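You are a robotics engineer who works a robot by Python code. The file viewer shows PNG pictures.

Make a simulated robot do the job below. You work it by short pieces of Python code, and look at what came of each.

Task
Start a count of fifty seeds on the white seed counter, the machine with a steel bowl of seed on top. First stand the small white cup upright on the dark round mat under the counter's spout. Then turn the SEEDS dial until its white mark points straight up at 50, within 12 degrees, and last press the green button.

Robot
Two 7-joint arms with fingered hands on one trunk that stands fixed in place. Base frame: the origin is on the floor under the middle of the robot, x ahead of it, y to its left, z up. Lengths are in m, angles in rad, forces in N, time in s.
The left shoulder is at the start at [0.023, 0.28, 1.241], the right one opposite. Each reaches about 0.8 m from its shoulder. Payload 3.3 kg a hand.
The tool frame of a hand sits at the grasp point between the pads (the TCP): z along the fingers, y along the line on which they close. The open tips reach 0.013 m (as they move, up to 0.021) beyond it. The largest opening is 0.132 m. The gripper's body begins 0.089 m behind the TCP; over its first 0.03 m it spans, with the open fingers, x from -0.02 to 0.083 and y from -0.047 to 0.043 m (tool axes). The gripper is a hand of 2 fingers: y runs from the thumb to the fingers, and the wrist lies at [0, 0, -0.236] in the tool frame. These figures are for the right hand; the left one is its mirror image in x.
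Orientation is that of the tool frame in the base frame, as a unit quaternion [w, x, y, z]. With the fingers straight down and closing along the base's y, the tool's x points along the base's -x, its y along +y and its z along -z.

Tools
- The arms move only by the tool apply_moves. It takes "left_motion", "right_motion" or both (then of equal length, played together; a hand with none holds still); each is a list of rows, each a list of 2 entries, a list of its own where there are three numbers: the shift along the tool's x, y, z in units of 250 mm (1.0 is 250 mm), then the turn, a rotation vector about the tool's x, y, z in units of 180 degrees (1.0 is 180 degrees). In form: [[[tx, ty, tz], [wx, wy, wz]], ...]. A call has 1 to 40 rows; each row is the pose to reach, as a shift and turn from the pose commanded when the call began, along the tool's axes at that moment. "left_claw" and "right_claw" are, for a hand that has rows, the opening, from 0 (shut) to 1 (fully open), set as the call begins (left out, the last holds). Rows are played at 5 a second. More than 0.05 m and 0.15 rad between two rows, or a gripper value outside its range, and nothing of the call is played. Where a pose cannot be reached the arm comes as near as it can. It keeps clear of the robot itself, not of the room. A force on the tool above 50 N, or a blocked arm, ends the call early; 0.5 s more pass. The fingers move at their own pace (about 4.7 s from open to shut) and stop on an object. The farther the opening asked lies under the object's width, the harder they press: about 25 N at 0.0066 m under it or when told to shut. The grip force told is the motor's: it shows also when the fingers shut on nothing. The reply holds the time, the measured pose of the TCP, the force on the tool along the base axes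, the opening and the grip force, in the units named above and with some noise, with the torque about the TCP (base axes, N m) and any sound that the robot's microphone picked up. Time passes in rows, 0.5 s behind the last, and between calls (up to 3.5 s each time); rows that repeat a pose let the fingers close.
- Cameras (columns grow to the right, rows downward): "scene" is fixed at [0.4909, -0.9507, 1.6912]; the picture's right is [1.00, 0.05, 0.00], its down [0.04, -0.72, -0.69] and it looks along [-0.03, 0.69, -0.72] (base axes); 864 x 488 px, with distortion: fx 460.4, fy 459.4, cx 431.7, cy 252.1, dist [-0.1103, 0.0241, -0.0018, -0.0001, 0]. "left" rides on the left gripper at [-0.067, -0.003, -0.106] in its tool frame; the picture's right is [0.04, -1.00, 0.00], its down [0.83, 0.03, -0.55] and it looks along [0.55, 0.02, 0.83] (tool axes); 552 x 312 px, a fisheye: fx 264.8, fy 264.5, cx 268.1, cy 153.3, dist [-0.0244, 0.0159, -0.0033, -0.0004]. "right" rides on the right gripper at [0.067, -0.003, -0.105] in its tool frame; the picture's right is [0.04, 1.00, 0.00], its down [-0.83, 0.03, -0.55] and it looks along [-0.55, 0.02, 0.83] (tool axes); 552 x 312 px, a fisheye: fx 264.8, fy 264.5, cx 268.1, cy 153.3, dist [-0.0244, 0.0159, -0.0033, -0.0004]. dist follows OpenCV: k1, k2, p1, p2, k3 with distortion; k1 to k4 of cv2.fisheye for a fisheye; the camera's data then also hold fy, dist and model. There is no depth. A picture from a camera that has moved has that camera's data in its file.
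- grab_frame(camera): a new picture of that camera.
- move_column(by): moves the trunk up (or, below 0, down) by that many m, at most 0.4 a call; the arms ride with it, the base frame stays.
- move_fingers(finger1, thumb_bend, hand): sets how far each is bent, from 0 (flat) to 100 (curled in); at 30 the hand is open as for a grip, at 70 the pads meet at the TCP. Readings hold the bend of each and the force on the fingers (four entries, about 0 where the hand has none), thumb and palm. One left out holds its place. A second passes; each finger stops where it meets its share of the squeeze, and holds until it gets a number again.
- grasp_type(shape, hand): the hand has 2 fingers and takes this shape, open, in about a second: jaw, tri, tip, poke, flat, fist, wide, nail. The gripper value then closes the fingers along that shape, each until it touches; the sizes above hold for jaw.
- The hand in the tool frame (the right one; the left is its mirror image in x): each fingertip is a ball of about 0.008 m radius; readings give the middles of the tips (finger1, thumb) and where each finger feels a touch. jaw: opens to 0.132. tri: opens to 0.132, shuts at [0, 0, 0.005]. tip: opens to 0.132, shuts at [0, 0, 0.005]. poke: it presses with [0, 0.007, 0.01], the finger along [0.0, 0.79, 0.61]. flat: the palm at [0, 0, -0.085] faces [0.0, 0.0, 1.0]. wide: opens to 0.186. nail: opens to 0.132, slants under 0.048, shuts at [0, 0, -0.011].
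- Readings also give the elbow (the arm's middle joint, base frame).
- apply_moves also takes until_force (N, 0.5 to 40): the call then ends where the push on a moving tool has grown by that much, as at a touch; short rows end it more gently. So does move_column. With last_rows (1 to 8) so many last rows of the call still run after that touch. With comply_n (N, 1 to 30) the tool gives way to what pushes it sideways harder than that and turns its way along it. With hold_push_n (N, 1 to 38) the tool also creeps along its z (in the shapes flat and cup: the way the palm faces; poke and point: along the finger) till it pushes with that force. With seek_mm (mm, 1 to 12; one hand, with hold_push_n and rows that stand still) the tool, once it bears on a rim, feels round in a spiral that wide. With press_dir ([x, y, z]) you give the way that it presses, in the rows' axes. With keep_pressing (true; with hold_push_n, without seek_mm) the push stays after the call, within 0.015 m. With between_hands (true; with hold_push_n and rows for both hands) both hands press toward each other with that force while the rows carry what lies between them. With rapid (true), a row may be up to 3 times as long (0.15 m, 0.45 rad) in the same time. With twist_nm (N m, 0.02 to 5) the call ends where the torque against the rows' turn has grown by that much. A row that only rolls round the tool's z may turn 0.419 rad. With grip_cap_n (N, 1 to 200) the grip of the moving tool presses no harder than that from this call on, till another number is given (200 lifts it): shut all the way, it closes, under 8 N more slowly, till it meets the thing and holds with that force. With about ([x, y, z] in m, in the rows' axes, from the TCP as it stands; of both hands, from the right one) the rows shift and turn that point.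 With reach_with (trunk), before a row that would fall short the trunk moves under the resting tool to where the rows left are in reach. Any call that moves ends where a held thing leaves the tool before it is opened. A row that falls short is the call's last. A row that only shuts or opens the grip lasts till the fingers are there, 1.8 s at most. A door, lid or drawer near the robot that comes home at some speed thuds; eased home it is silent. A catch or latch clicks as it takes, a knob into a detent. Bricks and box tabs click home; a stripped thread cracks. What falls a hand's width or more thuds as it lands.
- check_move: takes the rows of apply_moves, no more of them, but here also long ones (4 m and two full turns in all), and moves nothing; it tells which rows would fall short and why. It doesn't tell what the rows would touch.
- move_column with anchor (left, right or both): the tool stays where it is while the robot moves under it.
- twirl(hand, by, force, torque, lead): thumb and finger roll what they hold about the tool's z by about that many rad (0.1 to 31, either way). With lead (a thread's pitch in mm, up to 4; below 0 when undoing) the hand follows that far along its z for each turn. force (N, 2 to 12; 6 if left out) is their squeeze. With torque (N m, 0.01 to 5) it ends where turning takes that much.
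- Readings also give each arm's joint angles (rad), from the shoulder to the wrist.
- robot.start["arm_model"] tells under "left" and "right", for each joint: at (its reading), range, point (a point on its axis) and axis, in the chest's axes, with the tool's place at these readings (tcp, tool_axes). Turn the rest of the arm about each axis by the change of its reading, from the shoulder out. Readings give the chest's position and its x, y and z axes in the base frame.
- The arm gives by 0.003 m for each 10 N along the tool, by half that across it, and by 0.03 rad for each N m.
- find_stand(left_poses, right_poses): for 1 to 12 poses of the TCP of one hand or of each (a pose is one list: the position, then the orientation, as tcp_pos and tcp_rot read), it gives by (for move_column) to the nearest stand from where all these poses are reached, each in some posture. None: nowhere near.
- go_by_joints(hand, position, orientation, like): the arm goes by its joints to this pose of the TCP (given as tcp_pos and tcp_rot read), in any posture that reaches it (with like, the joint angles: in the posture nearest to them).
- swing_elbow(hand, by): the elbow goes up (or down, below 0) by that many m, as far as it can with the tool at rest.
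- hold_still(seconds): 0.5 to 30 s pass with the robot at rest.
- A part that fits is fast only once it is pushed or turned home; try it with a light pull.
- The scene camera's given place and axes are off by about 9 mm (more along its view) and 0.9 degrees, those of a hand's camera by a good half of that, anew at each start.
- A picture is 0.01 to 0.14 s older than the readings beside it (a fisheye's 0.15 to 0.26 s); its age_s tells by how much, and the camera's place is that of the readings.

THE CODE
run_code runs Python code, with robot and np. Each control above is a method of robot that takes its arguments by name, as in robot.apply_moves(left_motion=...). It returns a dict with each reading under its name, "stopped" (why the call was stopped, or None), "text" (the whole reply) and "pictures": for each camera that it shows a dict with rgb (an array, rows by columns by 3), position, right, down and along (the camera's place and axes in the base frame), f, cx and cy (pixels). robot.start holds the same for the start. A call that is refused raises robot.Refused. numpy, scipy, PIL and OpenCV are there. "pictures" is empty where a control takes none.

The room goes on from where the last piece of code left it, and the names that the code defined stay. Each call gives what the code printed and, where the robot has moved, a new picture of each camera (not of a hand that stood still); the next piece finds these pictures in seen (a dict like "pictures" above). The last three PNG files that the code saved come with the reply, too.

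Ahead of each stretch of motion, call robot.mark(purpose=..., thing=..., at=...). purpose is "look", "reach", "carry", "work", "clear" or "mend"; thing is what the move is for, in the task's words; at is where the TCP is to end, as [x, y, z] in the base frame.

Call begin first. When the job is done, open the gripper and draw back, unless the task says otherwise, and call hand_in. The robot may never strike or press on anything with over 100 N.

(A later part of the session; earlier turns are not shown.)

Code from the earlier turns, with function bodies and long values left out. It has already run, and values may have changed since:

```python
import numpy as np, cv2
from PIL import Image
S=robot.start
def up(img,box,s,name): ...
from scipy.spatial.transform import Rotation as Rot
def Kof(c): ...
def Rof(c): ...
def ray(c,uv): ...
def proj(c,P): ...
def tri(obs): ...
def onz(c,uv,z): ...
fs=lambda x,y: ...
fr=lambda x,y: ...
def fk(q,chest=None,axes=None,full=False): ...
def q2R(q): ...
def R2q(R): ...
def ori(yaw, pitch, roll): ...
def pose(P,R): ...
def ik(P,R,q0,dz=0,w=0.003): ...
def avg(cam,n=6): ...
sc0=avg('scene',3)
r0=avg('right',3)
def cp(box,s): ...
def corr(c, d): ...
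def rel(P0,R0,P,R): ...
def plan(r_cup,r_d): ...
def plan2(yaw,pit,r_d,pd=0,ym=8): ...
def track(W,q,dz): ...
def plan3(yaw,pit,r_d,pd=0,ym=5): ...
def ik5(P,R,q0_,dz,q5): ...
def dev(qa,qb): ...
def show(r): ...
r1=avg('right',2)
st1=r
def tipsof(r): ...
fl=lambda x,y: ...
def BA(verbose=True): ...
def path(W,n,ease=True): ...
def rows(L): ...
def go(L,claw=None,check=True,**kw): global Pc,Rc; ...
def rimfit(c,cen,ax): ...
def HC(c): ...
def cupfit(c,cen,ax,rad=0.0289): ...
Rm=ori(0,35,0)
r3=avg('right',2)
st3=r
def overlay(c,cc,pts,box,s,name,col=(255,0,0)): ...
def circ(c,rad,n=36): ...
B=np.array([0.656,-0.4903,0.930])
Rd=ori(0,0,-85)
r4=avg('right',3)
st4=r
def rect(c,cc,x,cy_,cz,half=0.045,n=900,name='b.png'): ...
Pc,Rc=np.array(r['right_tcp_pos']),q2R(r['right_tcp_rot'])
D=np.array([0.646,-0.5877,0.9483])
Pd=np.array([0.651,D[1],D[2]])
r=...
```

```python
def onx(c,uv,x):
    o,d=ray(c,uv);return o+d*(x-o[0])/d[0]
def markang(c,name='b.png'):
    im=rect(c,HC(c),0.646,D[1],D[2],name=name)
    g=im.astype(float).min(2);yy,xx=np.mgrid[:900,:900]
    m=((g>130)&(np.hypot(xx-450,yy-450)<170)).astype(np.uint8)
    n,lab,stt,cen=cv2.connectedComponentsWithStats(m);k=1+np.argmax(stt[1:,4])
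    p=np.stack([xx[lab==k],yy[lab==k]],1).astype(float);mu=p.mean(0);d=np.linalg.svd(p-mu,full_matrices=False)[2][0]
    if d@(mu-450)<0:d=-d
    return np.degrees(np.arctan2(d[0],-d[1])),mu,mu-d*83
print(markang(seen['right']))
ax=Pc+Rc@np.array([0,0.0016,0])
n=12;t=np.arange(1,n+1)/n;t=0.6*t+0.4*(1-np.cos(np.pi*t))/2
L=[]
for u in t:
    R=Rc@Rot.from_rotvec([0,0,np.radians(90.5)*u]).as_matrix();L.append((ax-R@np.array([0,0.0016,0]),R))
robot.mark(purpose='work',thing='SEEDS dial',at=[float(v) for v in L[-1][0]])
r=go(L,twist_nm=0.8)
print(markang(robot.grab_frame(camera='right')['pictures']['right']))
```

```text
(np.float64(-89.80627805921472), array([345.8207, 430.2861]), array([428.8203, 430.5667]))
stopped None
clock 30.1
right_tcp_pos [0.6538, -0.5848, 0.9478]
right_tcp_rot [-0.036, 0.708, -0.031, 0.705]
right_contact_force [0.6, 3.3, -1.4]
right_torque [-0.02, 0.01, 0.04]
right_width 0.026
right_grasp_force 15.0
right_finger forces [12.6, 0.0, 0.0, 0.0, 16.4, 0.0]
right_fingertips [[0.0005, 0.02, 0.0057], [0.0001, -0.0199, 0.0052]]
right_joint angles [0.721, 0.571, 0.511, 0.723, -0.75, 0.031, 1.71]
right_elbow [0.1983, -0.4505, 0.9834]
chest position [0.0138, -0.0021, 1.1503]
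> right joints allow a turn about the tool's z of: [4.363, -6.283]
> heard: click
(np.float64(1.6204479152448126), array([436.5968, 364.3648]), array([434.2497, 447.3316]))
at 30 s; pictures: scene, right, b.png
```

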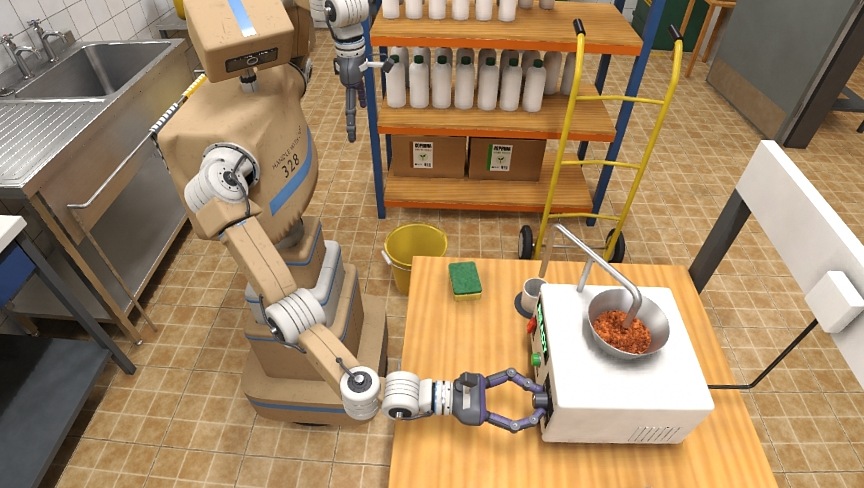

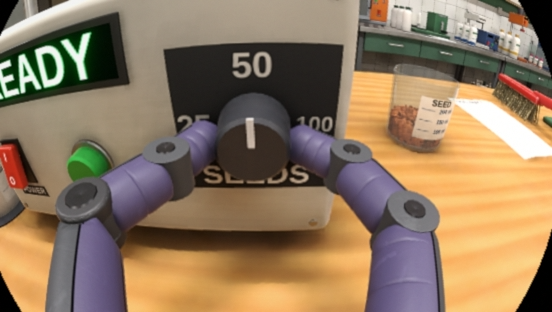

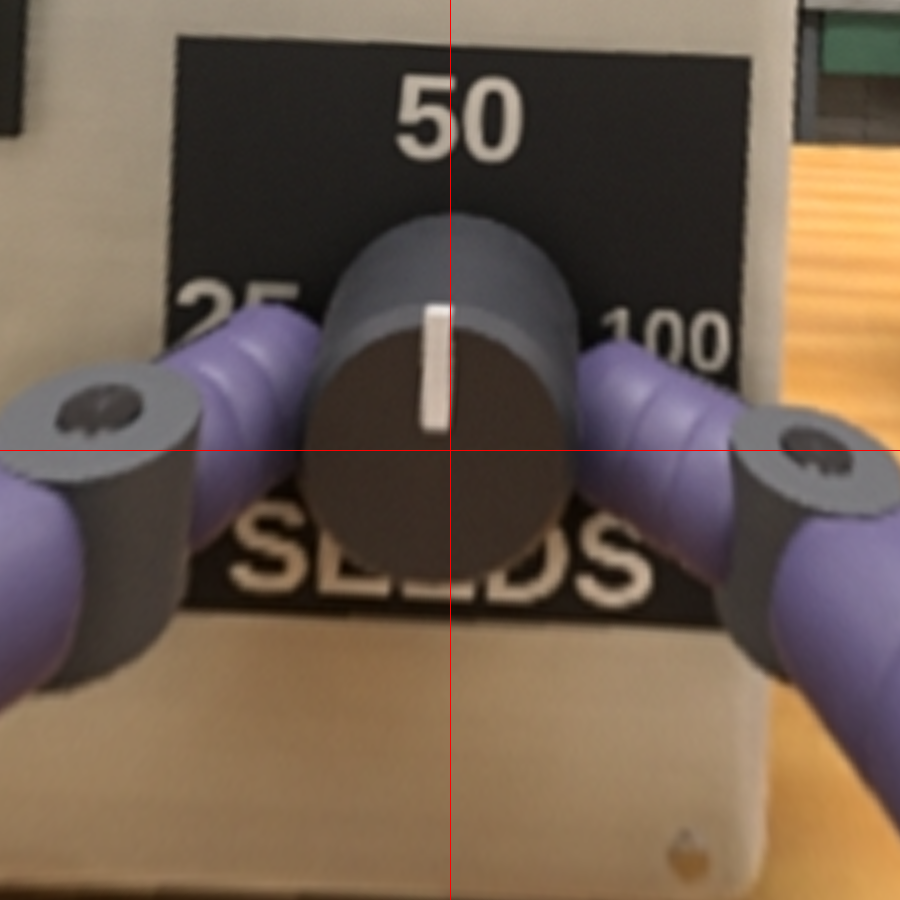

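```python
sc5=avg('scene',3);r5=avg('right',3)
def shift(a,b,box):
    x0,y0,x1,y1=box;A=a['rgb'][y0:y1,x0:x1].mean(2).astype(np.float32);Bb=b['rgb'][y0:y1,x0:x1].mean(2).astype(np.float32)
    M=np.eye(2,3,dtype=np.float32);cc,M=cv2.findTransformECC(A,Bb,M,cv2.MOTION_TRANSLATION);return round(cc,3),M[:,2]
for nm,bx in dict(vent=(620,410,700,450),bowl=(585,285,675,365),sponge=(440,255,490,305),spout=(535,218,580,262)).items(): print(nm,shift(sc0,sc5,bx))
print(r5['position'],r5['right'],r5['along']);Rr=q2R(r['right_tcp_rot']);print(Rr.T@r5['right'],Rr.T@r5['along'],Rr.T@(r5['position']-r['right_tcp_pos']))
for c_,st in((r0,S),(r1,st1),(r3,st3),(r4,st4)):
    Rr=q2R(st['right_tcp_rot']);print(Rr.T@c_['right'],Rr.T@c_['along'],Rr.T@(c_['position']-st['right_tcp_pos']))
rect(r5,HC(r5),0.656,B[1],B[2],name='a.png')
```

```text
vent (1.0, array([0.0078, 0.0005], dtype=float32))
bowl (0.998, array([ 0.0279, -0.0077], dtype=float32))
sponge (0.998, array([-0.017 ,  0.0543], dtype=float32))
spout (0.999, array([-0.0205,  0.0432], dtype=float32))
[ 0.5488 -0.5894  1.0136] [ 0.0063 -0.9985 -0.0533] [ 0.8302  0.035  -0.5565]
[ 0.0414  0.9991 -0.0007] [-0.5535  0.0235  0.8326] [ 0.0655 -0.0024 -0.1053]
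[0.0389 0.9993 0.0019] [-0.5533  0.0199  0.8327] [ 0.066  -0.0023 -0.1037]
[ 0.0406  0.9991 -0.0003] [-0.5532  0.0228  0.8328] [ 0.0661 -0.0043 -0.1032]
[ 0.0403  0.9992 -0.0015] [-0.5514  0.0236  0.8339] [ 0.0654 -0.0008 -0.1041]
[0.0419 0.9991 0.0002] [-0.5526  0.0231  0.8331] [ 0.0651 -0.0046 -0.1051]
at 30 s; pictures: a.png
```

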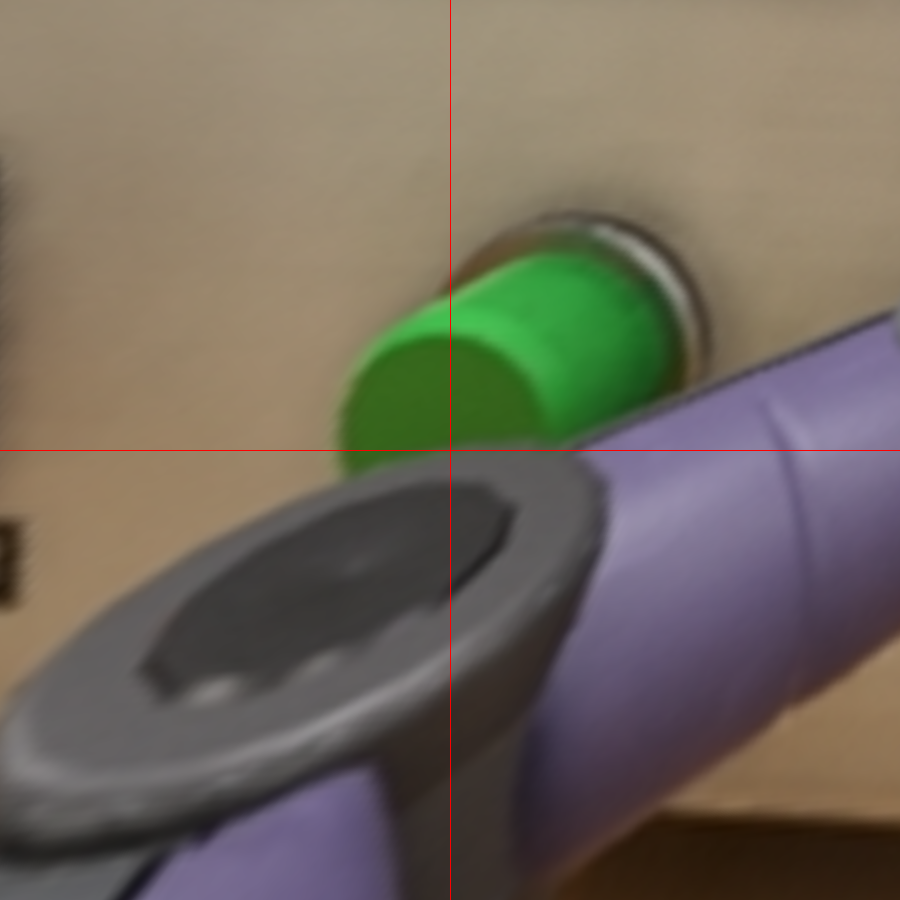

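```python
print(markang(r5))
B=np.array([0.656,-0.490,0.9305])
robot.mark(purpose='clear',thing='SEEDS dial',at=[0.622,-0.586,0.948])
Pb=Pc.copy();Pb[0]=0.622
r=go([(Pc,Rc)]*3+path([(Pb,Rc)],3),claw=0.33)
assert not r['stopped']
Rb=ori(0,10,0)
Pp=B-Rb@np.array([0,0,0.005])-[0.008,0,0]
robot.mark(purpose='reach',thing='green button',at=[float(v) for v in Pp])
r=go(path([((0.619,-0.53,0.939),ori(0,6,2)),(Pp-[0.012,0,0],Rb)],8),claw=0.0)
print(markang(robot.grab_frame(camera='right')['pictures']['right']))
```

```text
(np.float64(1.5035316821744937), array([436.6349, 364.1159]), array([434.4571, 447.0873]))
stopped None
clock 32.8
right_tcp_pos [0.6216, -0.5875, 0.9503]
right_tcp_rot [-0.034, 0.706, -0.036, 0.707]
right_contact_force [-0.5, 0.2, 0.3]
right_torque [0.0, 0.01, -0.01]
right_width 0.0433
right_grasp_force 0.1
right_finger forces [0.0, 0.0, 0.0, 0.0, 0.1, 0.0]
right_fingertips [[-0.0002, 0.0289, 0.0054], [0.0004, -0.0302, 0.0048]]
right_joint angles [0.574, 0.529, 0.623, 0.962, -0.789, -0.044, 1.792]
right_elbow [0.1735, -0.443, 0.9497]
chest position [0.0115, -0.004, 1.151]
> right joints allow a turn about the tool's z of: [4.538, -6.283]
stopped None
clock 34.8
right_tcp_pos [0.6313, -0.489, 0.9313]
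right_tcp_rot [0.0, 0.766, 0.0, 0.643]
right_contact_force [0.0, 0.4, 0.2]
right_torque [-0.02, -0.04, -0.04]
right_width 0.0
right_grasp_force 3.4
right_finger forces [0.1, 0.0, 0.0, 0.0, 0.1, 0.0]
right_fingertips [[0.0006, 0.0064, 0.0044], [0.0, -0.005, 0.004]]
right_joint angles [0.478, 0.323, 0.52, 1.393, -0.672, -0.438, 1.822]
right_elbow [0.165, -0.3877, 0.9143]
chest position [0.0108, -0.0031, 1.1508]
> right joints allow a turn about the tool's z of: [4.887, -5.934]
(np.float64(-24.168328803832026), array([579.9016, 382.8206]), array([613.8834, 458.5454]))
at 35 s; pictures: scene, right, b.png
```

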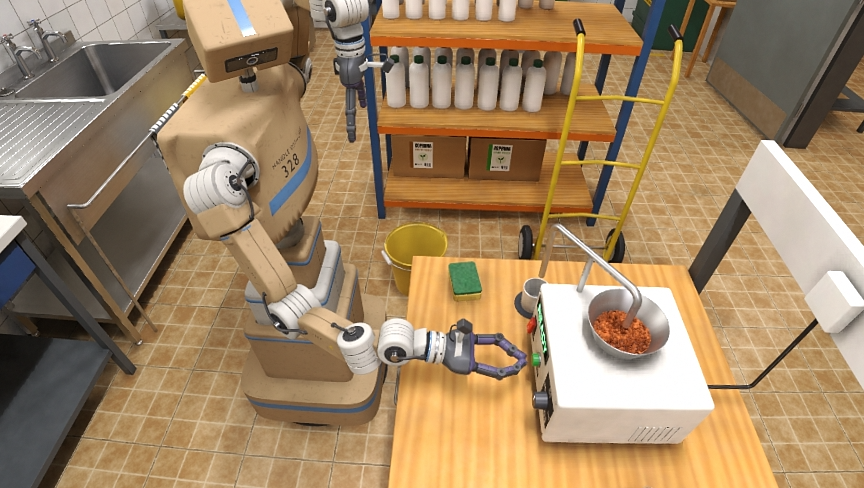

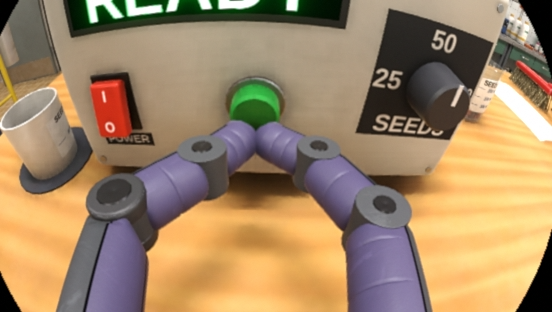

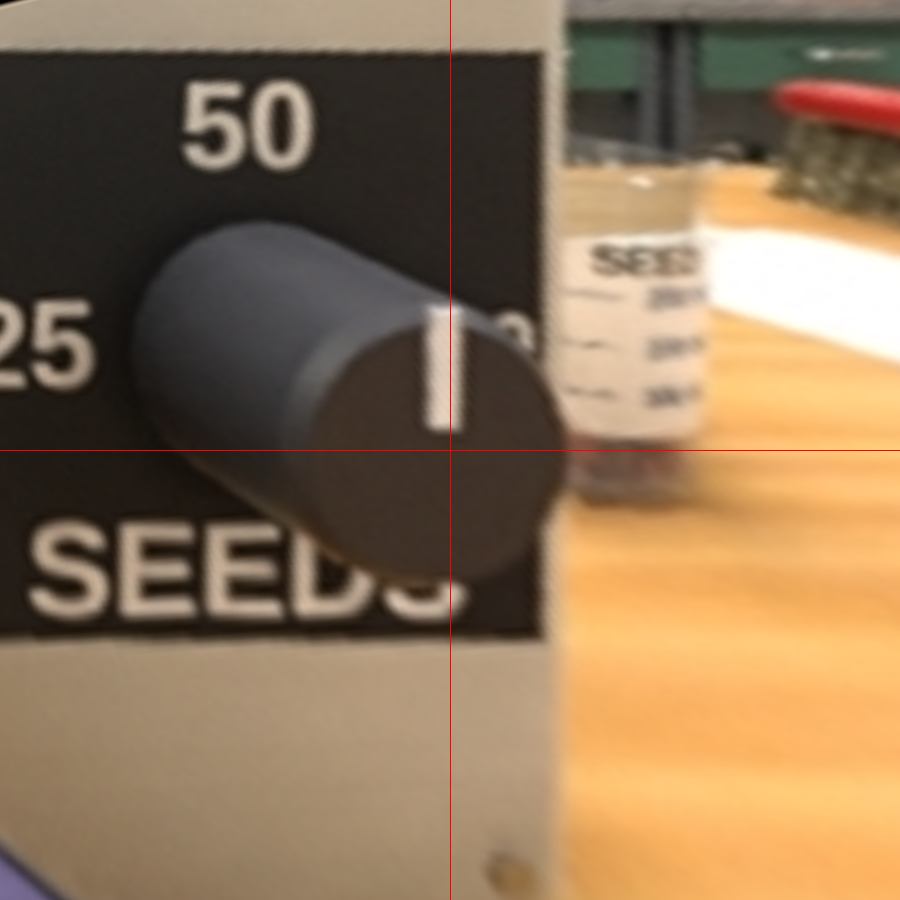

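```python
robot.mark(purpose='work',thing='green button',at=[float(v) for v in Pp+[0.005,0,0]])
r=go([(Pc+[d,0,0],Rc) for d in(0.005,0.009,0.012,0.014,0.016,0.018,0.020,0.022,0.024)],until_force=8,check=False)
```

```text
stopped stopped in row 7 (right hand): the force on the tool changed by as much as was asked; the commanded pose now lies on the row's line, as far along as the tool got
clock 36.7
right_tcp_pos [0.6454, -0.4894, 0.932]
right_tcp_rot [0.0, 0.766, 0.001, 0.643]
right_contact_force [-2.9, 0.2, 0.5]
right_torque [0.02, 0.02, 0.01]
right_width 0.0
right_grasp_force 12.7
right_finger forces [0.0, 0.1, 0.1, 0.0, 0.1, 0.0]
right_fingertips [[0.0006, 0.0064, 0.0044], [-0.0006, -0.0037, 0.0041]]
right_joint angles [0.525, 0.326, 0.494, 1.318, -0.642, -0.422, 1.785]
right_elbow [0.1775, -0.3849, 0.9242]
chest position [0.0104, -0.0031, 1.1508]
> right joints allow a turn about the tool's z of: [4.712, -6.109]
> heard: click
> stopped in row 7 (right hand): the force on the tool changed by as much as was asked; the commanded pose now lies on the row's line, as far along as the tool got
at 37 s; pictures: scene, right
```

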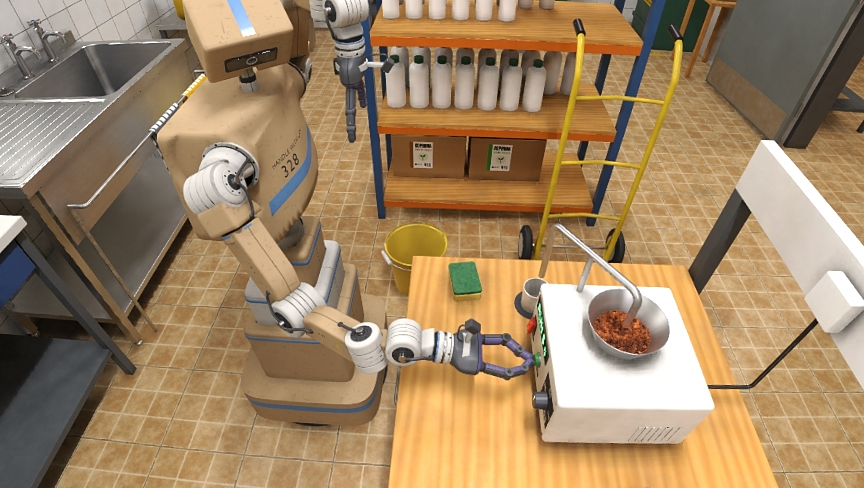

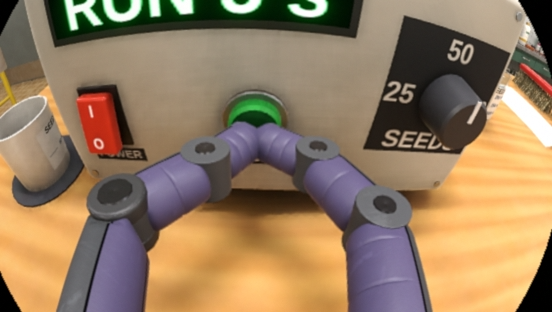

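```python
Pe=np.array([0.52,-0.49,0.98])
robot.mark(purpose='clear',thing='green button',at=[float(v) for v in Pe])
r=go(path([(Pc+[-0.03,0,0.003],Rb),(Pe,Rb)],8),claw=1.0)
```

```text
stopped None
clock 38.8
right_tcp_pos [0.5207, -0.49, 0.9807]
right_tcp_rot [0.0, 0.765, 0.0, 0.644]
right_contact_force [-1.2, -0.2, 0.6]
right_torque [-0.01, 0.01, -0.01]
right_width 0.132
right_grasp_force 0.0
right_finger forces [0.0, 0.1, 0.1, 0.1, 0.0, 0.1]
right_fingertips [[-0.0001, 0.0745, 0.0049], [0.0004, -0.075, 0.0049]]
right_joint angles [0.22, 0.365, 0.75, 1.936, -1.019, -0.545, 2.281]
right_elbow [0.0956, -0.4015, 0.8925]
chest position [0.0108, -0.0023, 1.1503]
> right joints allow a turn about the tool's z of: [0.873, -5.934]
at 39 s; pictures: scene, right
```

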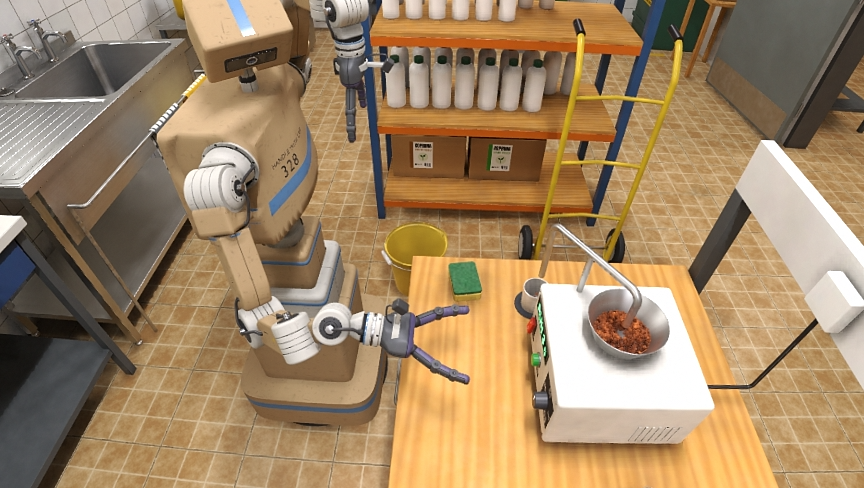

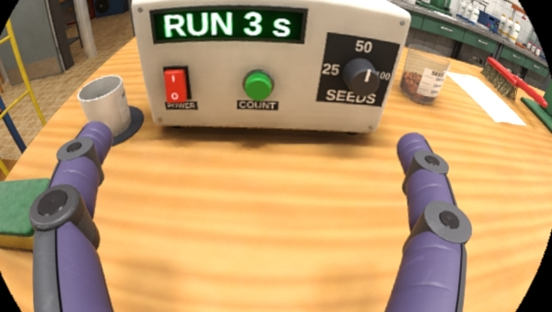

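Request:
hand_in()

```text
Handed in.
```

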